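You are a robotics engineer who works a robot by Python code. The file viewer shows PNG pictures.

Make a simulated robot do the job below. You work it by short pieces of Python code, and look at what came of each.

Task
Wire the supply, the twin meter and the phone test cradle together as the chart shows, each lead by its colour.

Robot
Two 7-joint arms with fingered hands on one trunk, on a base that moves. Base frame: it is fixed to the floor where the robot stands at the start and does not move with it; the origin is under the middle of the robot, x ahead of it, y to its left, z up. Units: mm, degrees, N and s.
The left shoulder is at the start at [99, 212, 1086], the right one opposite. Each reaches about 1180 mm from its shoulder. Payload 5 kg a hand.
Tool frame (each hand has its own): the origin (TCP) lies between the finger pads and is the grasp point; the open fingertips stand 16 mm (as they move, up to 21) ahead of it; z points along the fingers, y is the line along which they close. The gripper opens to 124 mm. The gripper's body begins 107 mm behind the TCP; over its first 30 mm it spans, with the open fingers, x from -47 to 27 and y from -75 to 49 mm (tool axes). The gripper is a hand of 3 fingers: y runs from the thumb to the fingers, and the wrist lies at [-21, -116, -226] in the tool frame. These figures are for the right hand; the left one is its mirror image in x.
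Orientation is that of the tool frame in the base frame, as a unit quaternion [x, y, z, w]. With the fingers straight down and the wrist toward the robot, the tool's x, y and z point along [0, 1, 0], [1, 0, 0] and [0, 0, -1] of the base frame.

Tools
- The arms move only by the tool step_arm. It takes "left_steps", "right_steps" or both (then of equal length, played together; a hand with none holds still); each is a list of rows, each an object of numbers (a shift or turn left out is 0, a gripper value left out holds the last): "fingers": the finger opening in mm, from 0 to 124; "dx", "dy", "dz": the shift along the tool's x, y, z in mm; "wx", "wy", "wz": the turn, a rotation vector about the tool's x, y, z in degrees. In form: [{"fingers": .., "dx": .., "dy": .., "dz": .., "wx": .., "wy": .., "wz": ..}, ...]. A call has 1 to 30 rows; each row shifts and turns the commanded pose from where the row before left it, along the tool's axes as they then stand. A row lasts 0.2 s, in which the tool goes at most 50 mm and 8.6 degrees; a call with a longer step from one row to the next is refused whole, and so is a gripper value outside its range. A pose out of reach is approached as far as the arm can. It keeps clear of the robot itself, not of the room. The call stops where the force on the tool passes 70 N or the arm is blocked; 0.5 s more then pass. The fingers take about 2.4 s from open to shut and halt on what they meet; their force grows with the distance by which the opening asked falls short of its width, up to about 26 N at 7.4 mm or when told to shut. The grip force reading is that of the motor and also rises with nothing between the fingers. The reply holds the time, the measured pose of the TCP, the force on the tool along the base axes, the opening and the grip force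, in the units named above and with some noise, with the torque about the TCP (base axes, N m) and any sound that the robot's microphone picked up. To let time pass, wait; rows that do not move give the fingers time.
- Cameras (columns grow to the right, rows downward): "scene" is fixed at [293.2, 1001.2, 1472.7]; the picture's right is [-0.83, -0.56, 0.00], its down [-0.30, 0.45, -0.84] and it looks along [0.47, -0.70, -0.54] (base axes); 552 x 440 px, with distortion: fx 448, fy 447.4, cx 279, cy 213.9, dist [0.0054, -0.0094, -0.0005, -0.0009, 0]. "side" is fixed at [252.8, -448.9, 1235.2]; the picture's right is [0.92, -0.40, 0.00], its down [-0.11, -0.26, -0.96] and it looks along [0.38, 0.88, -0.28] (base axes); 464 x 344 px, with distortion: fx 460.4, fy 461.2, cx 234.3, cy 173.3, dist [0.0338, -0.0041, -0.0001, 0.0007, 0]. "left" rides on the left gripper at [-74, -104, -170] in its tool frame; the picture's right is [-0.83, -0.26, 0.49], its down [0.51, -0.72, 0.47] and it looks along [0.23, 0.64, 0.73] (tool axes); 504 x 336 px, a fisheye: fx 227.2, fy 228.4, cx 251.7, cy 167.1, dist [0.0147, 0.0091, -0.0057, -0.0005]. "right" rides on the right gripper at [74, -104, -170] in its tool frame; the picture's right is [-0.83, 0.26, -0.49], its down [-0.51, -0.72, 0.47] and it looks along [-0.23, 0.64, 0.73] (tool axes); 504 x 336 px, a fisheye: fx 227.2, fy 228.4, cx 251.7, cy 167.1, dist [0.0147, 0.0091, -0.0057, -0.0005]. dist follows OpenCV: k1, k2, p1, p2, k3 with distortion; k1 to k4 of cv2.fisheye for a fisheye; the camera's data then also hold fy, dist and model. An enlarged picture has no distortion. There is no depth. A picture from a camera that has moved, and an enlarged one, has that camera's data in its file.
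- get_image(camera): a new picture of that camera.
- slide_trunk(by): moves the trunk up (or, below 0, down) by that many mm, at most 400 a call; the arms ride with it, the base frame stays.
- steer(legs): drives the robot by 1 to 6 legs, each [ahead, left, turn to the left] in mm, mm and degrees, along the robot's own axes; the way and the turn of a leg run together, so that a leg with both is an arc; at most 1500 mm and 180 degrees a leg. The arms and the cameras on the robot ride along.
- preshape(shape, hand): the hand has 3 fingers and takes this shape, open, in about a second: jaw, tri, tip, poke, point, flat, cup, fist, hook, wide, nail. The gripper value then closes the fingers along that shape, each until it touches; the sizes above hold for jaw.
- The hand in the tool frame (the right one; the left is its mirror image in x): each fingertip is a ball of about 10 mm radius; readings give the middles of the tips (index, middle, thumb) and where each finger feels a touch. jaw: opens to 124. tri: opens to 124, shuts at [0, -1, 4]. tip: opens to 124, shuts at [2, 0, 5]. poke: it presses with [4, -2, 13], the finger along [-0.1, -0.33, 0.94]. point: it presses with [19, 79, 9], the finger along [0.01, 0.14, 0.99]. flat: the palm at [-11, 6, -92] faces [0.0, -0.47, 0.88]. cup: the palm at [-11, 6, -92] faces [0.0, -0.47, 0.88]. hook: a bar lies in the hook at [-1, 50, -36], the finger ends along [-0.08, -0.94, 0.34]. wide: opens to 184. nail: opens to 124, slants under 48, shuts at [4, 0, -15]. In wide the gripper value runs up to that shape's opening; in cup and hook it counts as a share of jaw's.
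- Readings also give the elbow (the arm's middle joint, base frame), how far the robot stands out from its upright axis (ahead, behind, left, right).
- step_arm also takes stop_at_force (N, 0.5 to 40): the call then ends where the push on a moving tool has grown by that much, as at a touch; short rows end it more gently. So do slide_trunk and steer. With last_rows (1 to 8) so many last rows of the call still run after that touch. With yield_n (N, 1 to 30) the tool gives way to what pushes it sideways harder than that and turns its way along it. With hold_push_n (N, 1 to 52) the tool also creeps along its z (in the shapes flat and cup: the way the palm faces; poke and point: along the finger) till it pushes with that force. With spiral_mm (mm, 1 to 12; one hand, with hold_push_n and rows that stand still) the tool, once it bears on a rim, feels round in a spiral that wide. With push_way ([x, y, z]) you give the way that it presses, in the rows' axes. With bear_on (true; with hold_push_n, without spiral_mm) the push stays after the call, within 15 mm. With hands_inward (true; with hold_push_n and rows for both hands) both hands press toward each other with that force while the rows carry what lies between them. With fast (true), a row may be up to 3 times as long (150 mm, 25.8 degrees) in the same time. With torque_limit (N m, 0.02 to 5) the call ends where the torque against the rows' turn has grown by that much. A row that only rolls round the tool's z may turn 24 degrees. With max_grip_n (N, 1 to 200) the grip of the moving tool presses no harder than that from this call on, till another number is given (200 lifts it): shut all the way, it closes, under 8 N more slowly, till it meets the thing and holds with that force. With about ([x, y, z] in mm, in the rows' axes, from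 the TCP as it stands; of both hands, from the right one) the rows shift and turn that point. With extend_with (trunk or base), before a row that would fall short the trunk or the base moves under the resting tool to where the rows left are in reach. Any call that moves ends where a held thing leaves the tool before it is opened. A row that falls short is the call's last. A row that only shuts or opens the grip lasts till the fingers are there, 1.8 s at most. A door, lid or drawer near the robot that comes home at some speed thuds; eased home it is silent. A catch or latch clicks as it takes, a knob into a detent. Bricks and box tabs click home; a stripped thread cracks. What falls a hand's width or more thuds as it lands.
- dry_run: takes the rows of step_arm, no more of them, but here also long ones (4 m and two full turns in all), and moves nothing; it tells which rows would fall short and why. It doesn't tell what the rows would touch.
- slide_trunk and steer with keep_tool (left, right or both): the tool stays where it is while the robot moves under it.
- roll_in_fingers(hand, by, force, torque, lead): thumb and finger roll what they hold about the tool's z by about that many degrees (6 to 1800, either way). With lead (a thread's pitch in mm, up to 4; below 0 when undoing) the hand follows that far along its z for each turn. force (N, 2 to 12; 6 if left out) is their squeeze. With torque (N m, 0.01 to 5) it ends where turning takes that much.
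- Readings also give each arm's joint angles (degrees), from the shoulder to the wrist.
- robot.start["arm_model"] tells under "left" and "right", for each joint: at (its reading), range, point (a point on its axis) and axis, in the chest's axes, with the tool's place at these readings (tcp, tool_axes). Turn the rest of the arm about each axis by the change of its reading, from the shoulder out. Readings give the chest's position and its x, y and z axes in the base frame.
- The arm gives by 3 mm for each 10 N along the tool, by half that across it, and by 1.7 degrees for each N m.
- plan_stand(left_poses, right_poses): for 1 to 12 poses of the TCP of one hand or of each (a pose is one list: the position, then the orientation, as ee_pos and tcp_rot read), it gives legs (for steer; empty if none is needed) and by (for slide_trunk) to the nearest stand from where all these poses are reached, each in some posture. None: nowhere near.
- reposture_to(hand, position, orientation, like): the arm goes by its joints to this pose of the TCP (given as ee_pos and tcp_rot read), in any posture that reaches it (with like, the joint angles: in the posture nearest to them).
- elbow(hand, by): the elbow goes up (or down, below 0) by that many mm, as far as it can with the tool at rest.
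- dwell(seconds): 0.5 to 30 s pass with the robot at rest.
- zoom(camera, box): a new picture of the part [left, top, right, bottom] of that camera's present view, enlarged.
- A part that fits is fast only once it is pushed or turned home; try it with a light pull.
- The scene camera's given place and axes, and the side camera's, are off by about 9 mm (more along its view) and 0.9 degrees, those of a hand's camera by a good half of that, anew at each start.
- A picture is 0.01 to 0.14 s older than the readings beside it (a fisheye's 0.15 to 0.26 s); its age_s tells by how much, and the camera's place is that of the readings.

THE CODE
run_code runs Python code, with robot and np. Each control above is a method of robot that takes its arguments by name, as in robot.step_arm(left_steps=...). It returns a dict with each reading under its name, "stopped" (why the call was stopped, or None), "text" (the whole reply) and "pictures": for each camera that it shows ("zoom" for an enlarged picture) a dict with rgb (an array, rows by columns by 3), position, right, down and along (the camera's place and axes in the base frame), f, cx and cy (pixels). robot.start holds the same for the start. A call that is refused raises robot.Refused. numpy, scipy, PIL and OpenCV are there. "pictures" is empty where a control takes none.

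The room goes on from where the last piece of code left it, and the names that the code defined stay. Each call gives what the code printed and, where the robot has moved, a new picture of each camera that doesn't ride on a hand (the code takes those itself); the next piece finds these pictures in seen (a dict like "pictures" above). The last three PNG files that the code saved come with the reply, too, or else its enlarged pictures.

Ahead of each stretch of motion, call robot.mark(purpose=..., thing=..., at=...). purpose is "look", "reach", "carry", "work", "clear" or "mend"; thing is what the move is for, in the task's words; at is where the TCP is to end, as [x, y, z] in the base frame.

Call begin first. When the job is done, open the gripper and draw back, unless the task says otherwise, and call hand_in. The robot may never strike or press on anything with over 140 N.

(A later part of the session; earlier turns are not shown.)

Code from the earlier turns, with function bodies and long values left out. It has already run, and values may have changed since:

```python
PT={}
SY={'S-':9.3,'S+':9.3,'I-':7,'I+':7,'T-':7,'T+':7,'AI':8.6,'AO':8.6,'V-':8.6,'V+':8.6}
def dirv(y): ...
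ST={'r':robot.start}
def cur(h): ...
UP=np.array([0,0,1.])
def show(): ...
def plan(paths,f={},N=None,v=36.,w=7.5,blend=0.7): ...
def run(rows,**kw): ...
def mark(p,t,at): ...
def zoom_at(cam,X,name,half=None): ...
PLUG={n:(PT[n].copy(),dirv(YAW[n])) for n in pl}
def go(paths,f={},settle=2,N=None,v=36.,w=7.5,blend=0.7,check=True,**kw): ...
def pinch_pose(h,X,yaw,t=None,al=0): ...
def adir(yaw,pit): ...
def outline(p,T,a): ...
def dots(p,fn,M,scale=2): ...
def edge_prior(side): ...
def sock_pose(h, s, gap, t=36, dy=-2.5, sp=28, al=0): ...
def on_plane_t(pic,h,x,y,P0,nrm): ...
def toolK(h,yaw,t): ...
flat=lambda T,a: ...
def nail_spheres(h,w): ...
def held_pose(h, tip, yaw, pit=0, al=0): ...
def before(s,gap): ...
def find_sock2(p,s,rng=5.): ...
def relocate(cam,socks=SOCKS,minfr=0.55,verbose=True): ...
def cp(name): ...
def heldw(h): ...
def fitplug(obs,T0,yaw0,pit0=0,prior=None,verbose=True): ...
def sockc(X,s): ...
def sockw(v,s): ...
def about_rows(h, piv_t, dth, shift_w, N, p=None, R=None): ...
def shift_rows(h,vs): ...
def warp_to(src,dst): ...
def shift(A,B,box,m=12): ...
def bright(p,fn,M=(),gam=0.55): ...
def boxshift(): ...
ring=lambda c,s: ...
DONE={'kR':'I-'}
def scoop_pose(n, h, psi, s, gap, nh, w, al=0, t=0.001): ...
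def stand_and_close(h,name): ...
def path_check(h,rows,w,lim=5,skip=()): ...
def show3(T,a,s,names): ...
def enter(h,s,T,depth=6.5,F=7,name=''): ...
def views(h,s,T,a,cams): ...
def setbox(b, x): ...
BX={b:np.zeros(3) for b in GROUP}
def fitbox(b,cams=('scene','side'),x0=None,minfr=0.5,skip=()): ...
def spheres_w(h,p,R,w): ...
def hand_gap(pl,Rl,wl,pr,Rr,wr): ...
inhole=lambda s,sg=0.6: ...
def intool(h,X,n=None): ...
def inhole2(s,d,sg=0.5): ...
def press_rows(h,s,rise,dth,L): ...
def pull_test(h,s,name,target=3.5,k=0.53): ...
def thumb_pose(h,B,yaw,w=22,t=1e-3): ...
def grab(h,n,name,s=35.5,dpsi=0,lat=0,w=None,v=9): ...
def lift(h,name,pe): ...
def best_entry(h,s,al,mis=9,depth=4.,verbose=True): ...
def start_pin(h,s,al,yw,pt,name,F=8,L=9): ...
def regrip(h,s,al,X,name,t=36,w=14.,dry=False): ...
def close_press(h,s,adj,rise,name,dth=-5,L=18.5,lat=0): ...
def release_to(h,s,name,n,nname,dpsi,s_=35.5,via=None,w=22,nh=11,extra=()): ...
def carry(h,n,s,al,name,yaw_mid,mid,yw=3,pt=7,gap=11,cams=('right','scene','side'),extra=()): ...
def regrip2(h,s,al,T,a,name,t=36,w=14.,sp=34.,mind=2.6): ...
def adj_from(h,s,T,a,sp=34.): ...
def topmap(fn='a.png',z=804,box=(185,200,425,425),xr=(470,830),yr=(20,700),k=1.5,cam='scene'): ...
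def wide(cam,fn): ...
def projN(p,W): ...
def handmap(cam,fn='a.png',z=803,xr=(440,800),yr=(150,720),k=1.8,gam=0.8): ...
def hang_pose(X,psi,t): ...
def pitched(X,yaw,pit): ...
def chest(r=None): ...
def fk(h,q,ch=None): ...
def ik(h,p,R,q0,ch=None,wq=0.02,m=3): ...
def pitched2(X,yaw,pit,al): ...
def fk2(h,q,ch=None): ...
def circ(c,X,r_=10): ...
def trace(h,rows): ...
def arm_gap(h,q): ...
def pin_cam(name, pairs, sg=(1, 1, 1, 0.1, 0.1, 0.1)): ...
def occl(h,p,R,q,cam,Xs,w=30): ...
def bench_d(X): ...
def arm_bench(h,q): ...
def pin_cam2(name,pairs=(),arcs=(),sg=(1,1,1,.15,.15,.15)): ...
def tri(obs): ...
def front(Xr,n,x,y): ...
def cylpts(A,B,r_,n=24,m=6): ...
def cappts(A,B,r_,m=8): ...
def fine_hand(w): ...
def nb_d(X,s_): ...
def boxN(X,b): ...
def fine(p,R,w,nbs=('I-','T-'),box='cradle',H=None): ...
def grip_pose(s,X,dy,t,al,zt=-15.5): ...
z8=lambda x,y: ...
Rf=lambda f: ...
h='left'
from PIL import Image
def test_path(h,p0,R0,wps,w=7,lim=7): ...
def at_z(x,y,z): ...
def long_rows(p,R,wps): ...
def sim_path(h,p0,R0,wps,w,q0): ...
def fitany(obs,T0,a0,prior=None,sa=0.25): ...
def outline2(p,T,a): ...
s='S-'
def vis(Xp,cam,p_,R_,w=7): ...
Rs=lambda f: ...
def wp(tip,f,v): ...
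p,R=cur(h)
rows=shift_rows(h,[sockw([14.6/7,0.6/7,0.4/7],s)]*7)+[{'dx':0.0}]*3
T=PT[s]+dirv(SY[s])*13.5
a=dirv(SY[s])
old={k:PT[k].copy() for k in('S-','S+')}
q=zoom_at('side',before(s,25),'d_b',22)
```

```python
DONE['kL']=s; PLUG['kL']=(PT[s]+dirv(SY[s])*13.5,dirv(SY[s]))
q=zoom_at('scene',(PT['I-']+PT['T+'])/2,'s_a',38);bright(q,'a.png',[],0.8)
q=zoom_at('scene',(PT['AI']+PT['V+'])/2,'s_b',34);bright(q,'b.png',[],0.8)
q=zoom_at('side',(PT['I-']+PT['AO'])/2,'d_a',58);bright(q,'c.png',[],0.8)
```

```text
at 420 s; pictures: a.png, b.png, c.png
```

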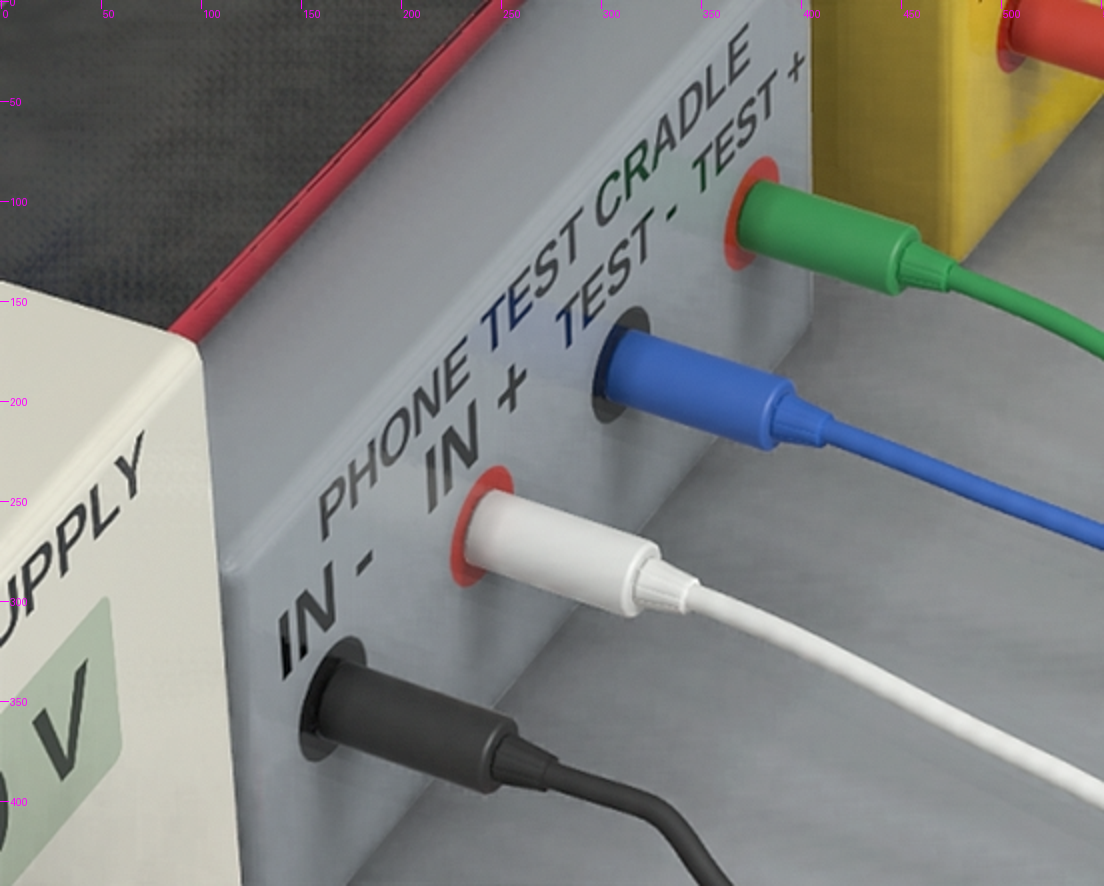

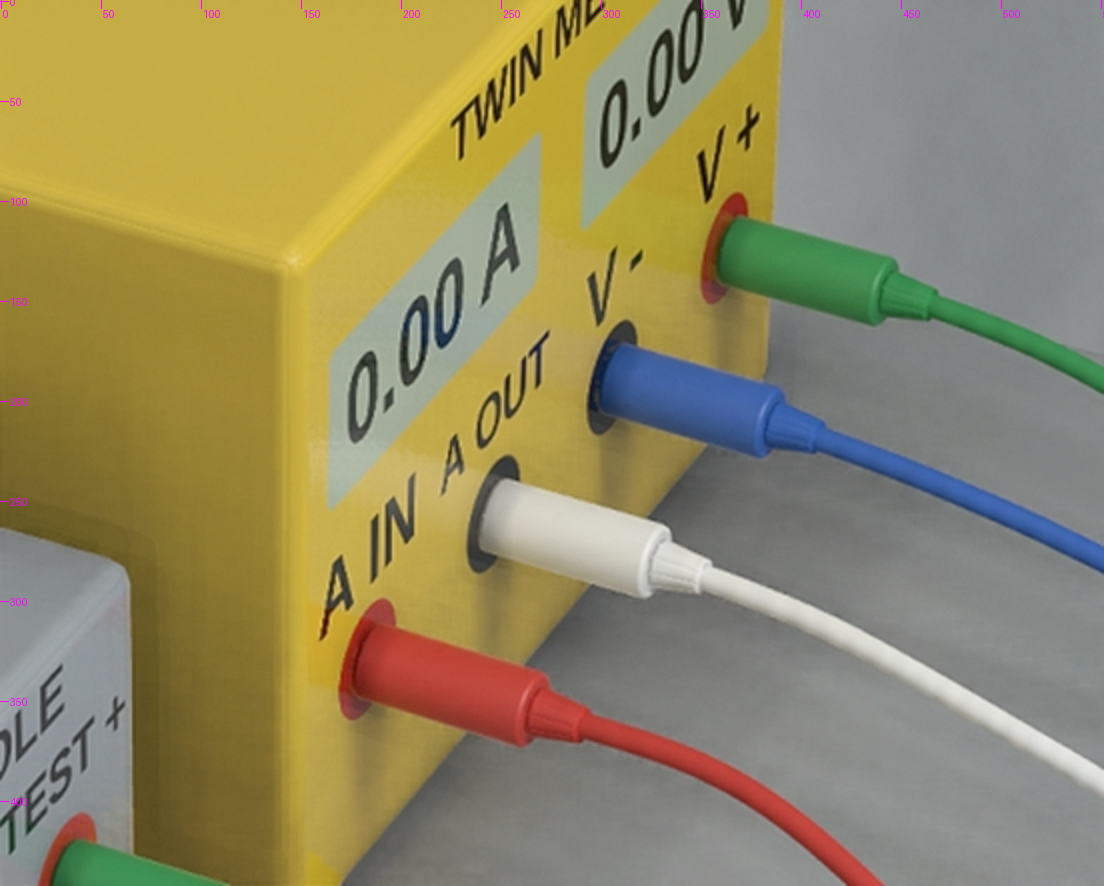

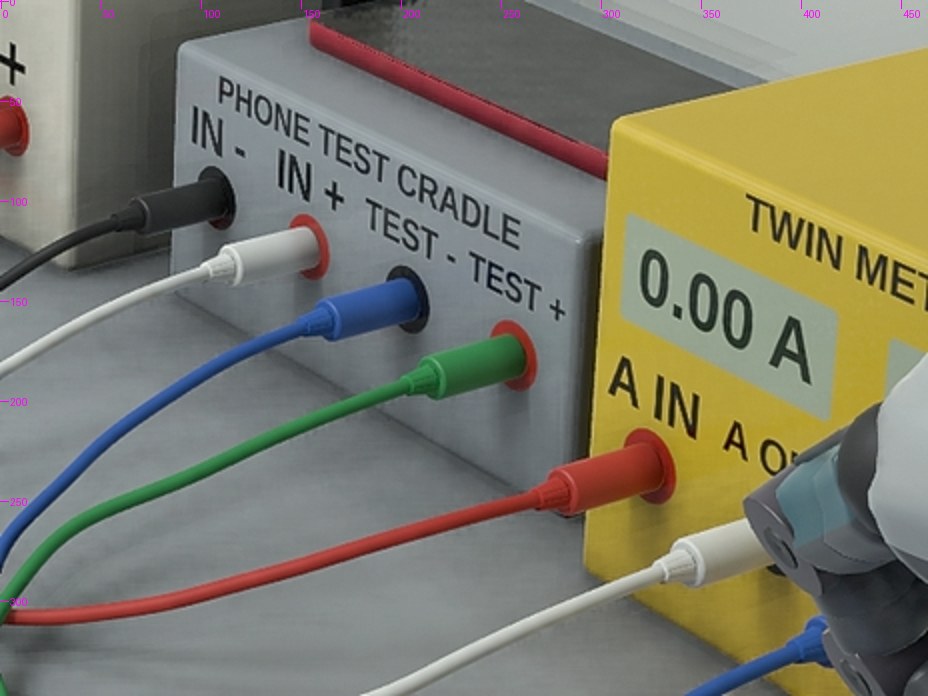

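```python
p,R=cur(h);pl=p-R[:,2]*150+UP*15
mark('clear','black lead',pl)
r=run({h+'_steps':[dict(shift_rows(h,[dirv(SY[s])*3.0])[0],fingers=15.0),{'dx':0.0}]})
p,R=cur(h);pr,Rr=cur('right');print(pr,Rr)
wL=[(p-R[:,2]*42,R,16),(p-R[:,2]*150+UP*15,R,30)]
wR=[(pr+np.array([-90,-10,80.]),Rr,24)]
rows=plan({'left':wL,'right':wR},f={'left':{0:15,4:70},'right':{2:70}})
path_check('left',rows,15,3);path_check('right',rows,70,20)
print(robot.dry_run(**rows)['text'][:100])
r=go({'left':wL,'right':wR},f={'left':{0:15,4:70},'right':{2:70}},settle=3)
```

```text
t 420.5 stopped None
  left [717.2, 573.5, 828.5] F [-0.3, 0.2, -0.9] T [0.02, 0.0, 0.01] w 10.6 g 0.1 [[-6.4, 14.2, -14.6], [12.4, -2.7, -71.1], [-2.5, -15.8, -16.5]]
   ['left_touch: [[-2.9, 6.0, -16.8], -, -]', "left joints allow a turn about the tool's z of: [120.0, -360.0]"]
[689.8 -14.5 887.4] [[-0.91 -0.25  0.34]
 [-0.11  0.92  0.38]
 [-0.4   0.31 -0.86]]
  row 0 [714. 574. 832.] [(0.4, 'tb', 'kL'), (1.3, 'ib', 'kL')]
every row is in reach
left fingertips at the last pose, as now bent (base frame): [[611.0, 569.0, 96
t 423.0 stopped None
  left [622.4, 584.5, 958.1] F [0.4, 0.0, -0.2] T [-0.01, 0.0, -0.02] w 70.4 g 0.1 [[-0.1, 44.6, 3.3], [13.3, -4.4, -56.7], [-0.3, -45.7, 1.7]]
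  right [600.4, -24.6, 968.7] F [-0.1, -0.5, -0.4] T [-0.01, -0.06, 0.01] w 70.9 g 0.0 [[0.3, 45.5, 5.1], [-11.3, -3.9, -56.4], [-1.3, -46.6, 2.4]]
   ['left_mean force: [-0.19, 0.36, 0.25]', 'right_mean force: [-0.28, 0.15, 0.04]', "left joints allow a turn about the tool's z of: [120.0, -160.0]", "right joints allow a turn about the tool's z of: [60.0, -170.0]"]
at 423 s; pictures: scene, side
```

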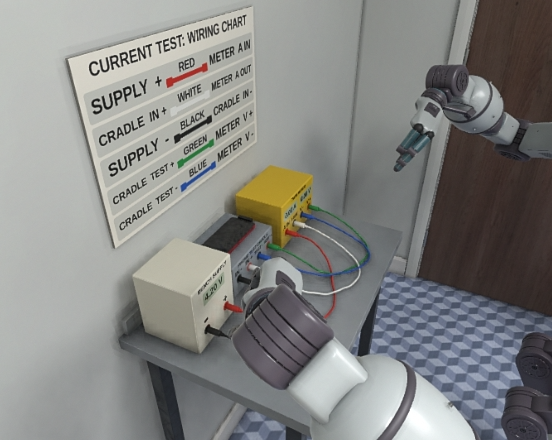

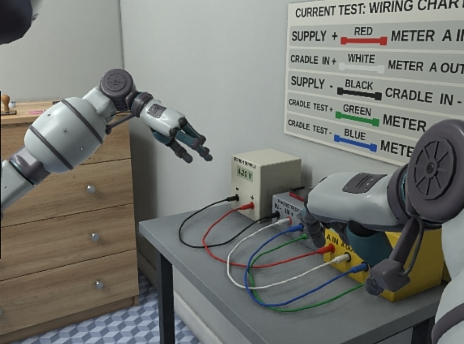

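```python
q=zoom_at('scene',(PT['S-']+PT['S+'])/2+UP*10,'s_a',36);bright(q,'a.png',[],0.8)
q=zoom_at('side',(PT['S-']+PT['S+'])/2,'d_a',36);bright(q,'b.png',[],0.8)
for b in('supply',): fitbox(b,minfr=0.4)
print(BX)
s0=robot.start['pictures']
A=np.hstack([s0['scene']['rgb'],robot.get_image(camera='scene')['pictures']['scene']['rgb']])
B=np.hstack([s0['side']['rgb'],robot.get_image(camera='side')['pictures']['side']['rgb']])
B=np.pad(B,((0,0),(0,A.shape[1]-B.shape[1]),(0,0)))
Image.fromarray(np.vstack([A,B]).astype('u1')).save('c.png')
```

```text
supply [ 4.45  0.2  -0.75] [('scene', 'S-', np.float64(0.5)), ('scene', 'S+', np.float64(0.59)), ('side', 'S-', np.float64(0.42)), ('side', 'S+', np.float64(0.56))] res [ 0.6 -0.9  0.2 -0.5 -0.2 -2.3 -0.4 -1.4]
{'meter': array([ 4.37,  0.37, -2.27]), 'cradle': array([ 0.59, -0.41,  0.39]), 'supply': array([ 4.45,  0.2 , -0.75])}
at 423 s; pictures: a.png, b.png, c.png
```

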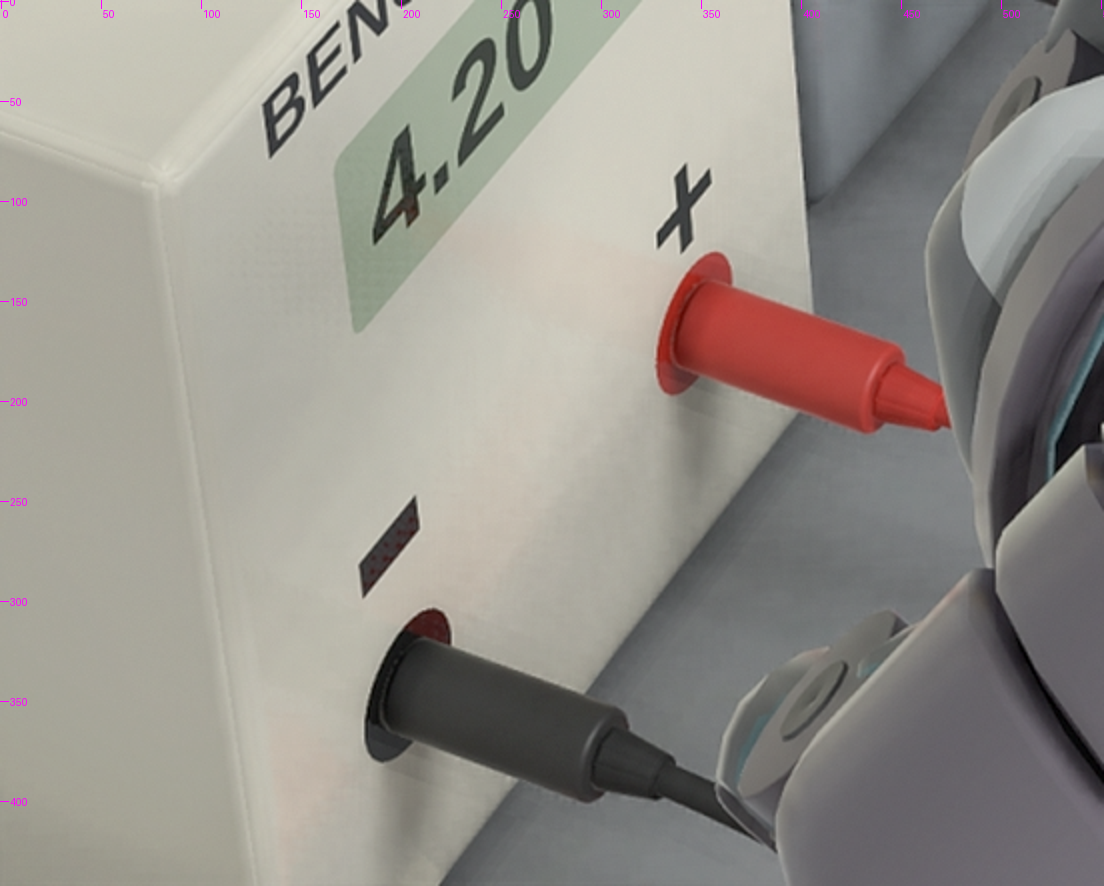

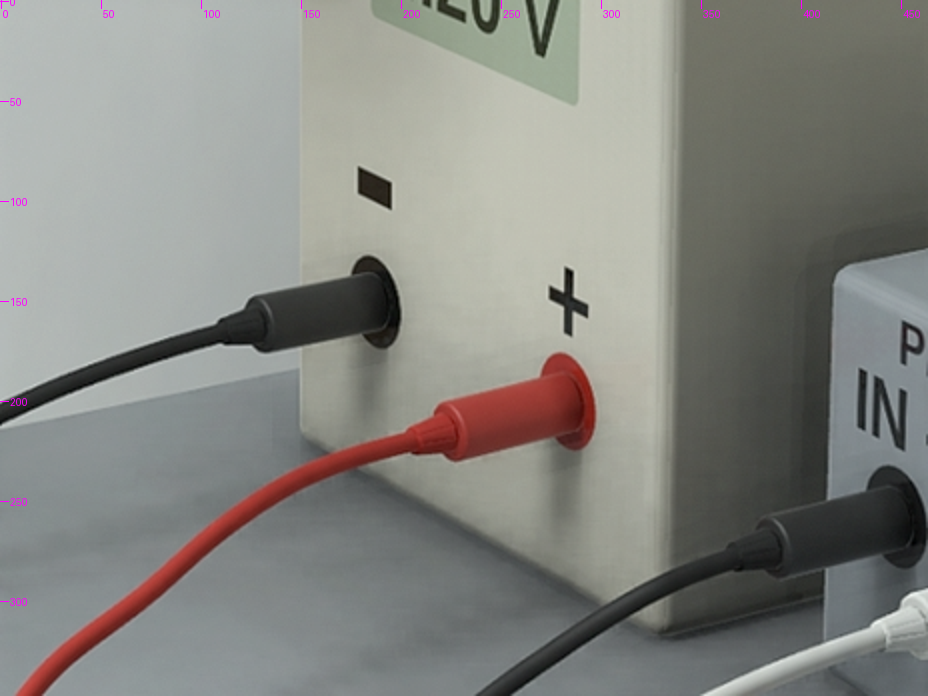

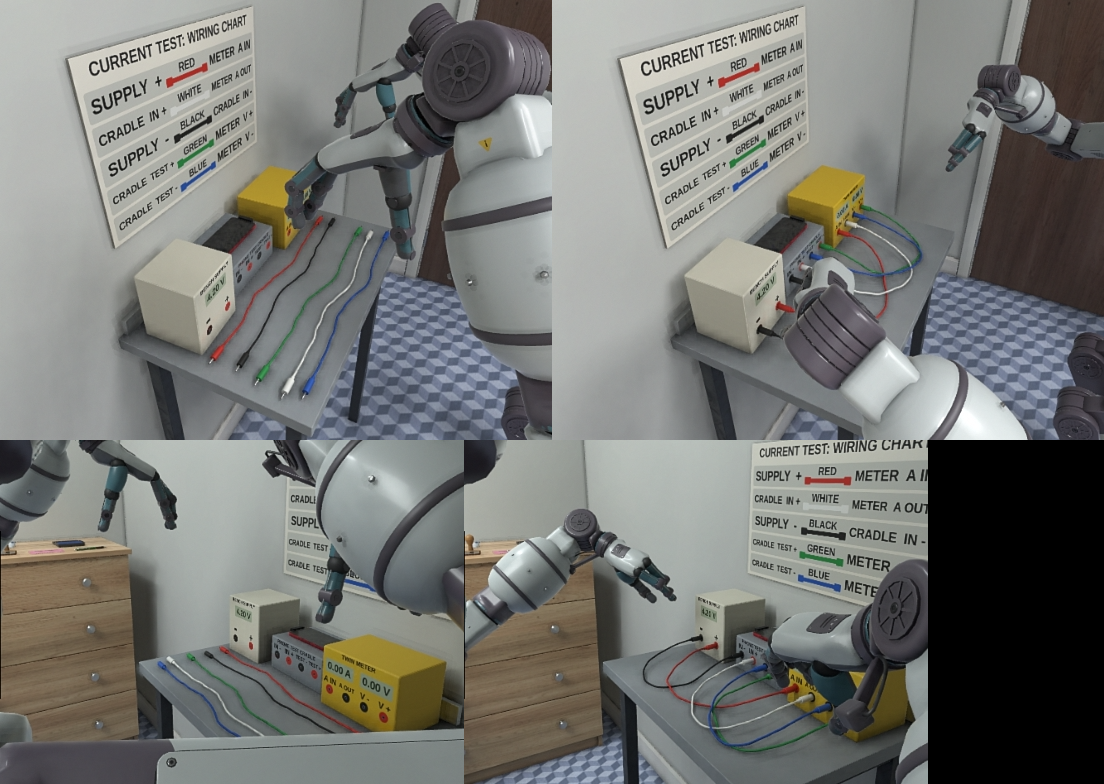

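Request:
hand_in()

```text
Handed in.
```

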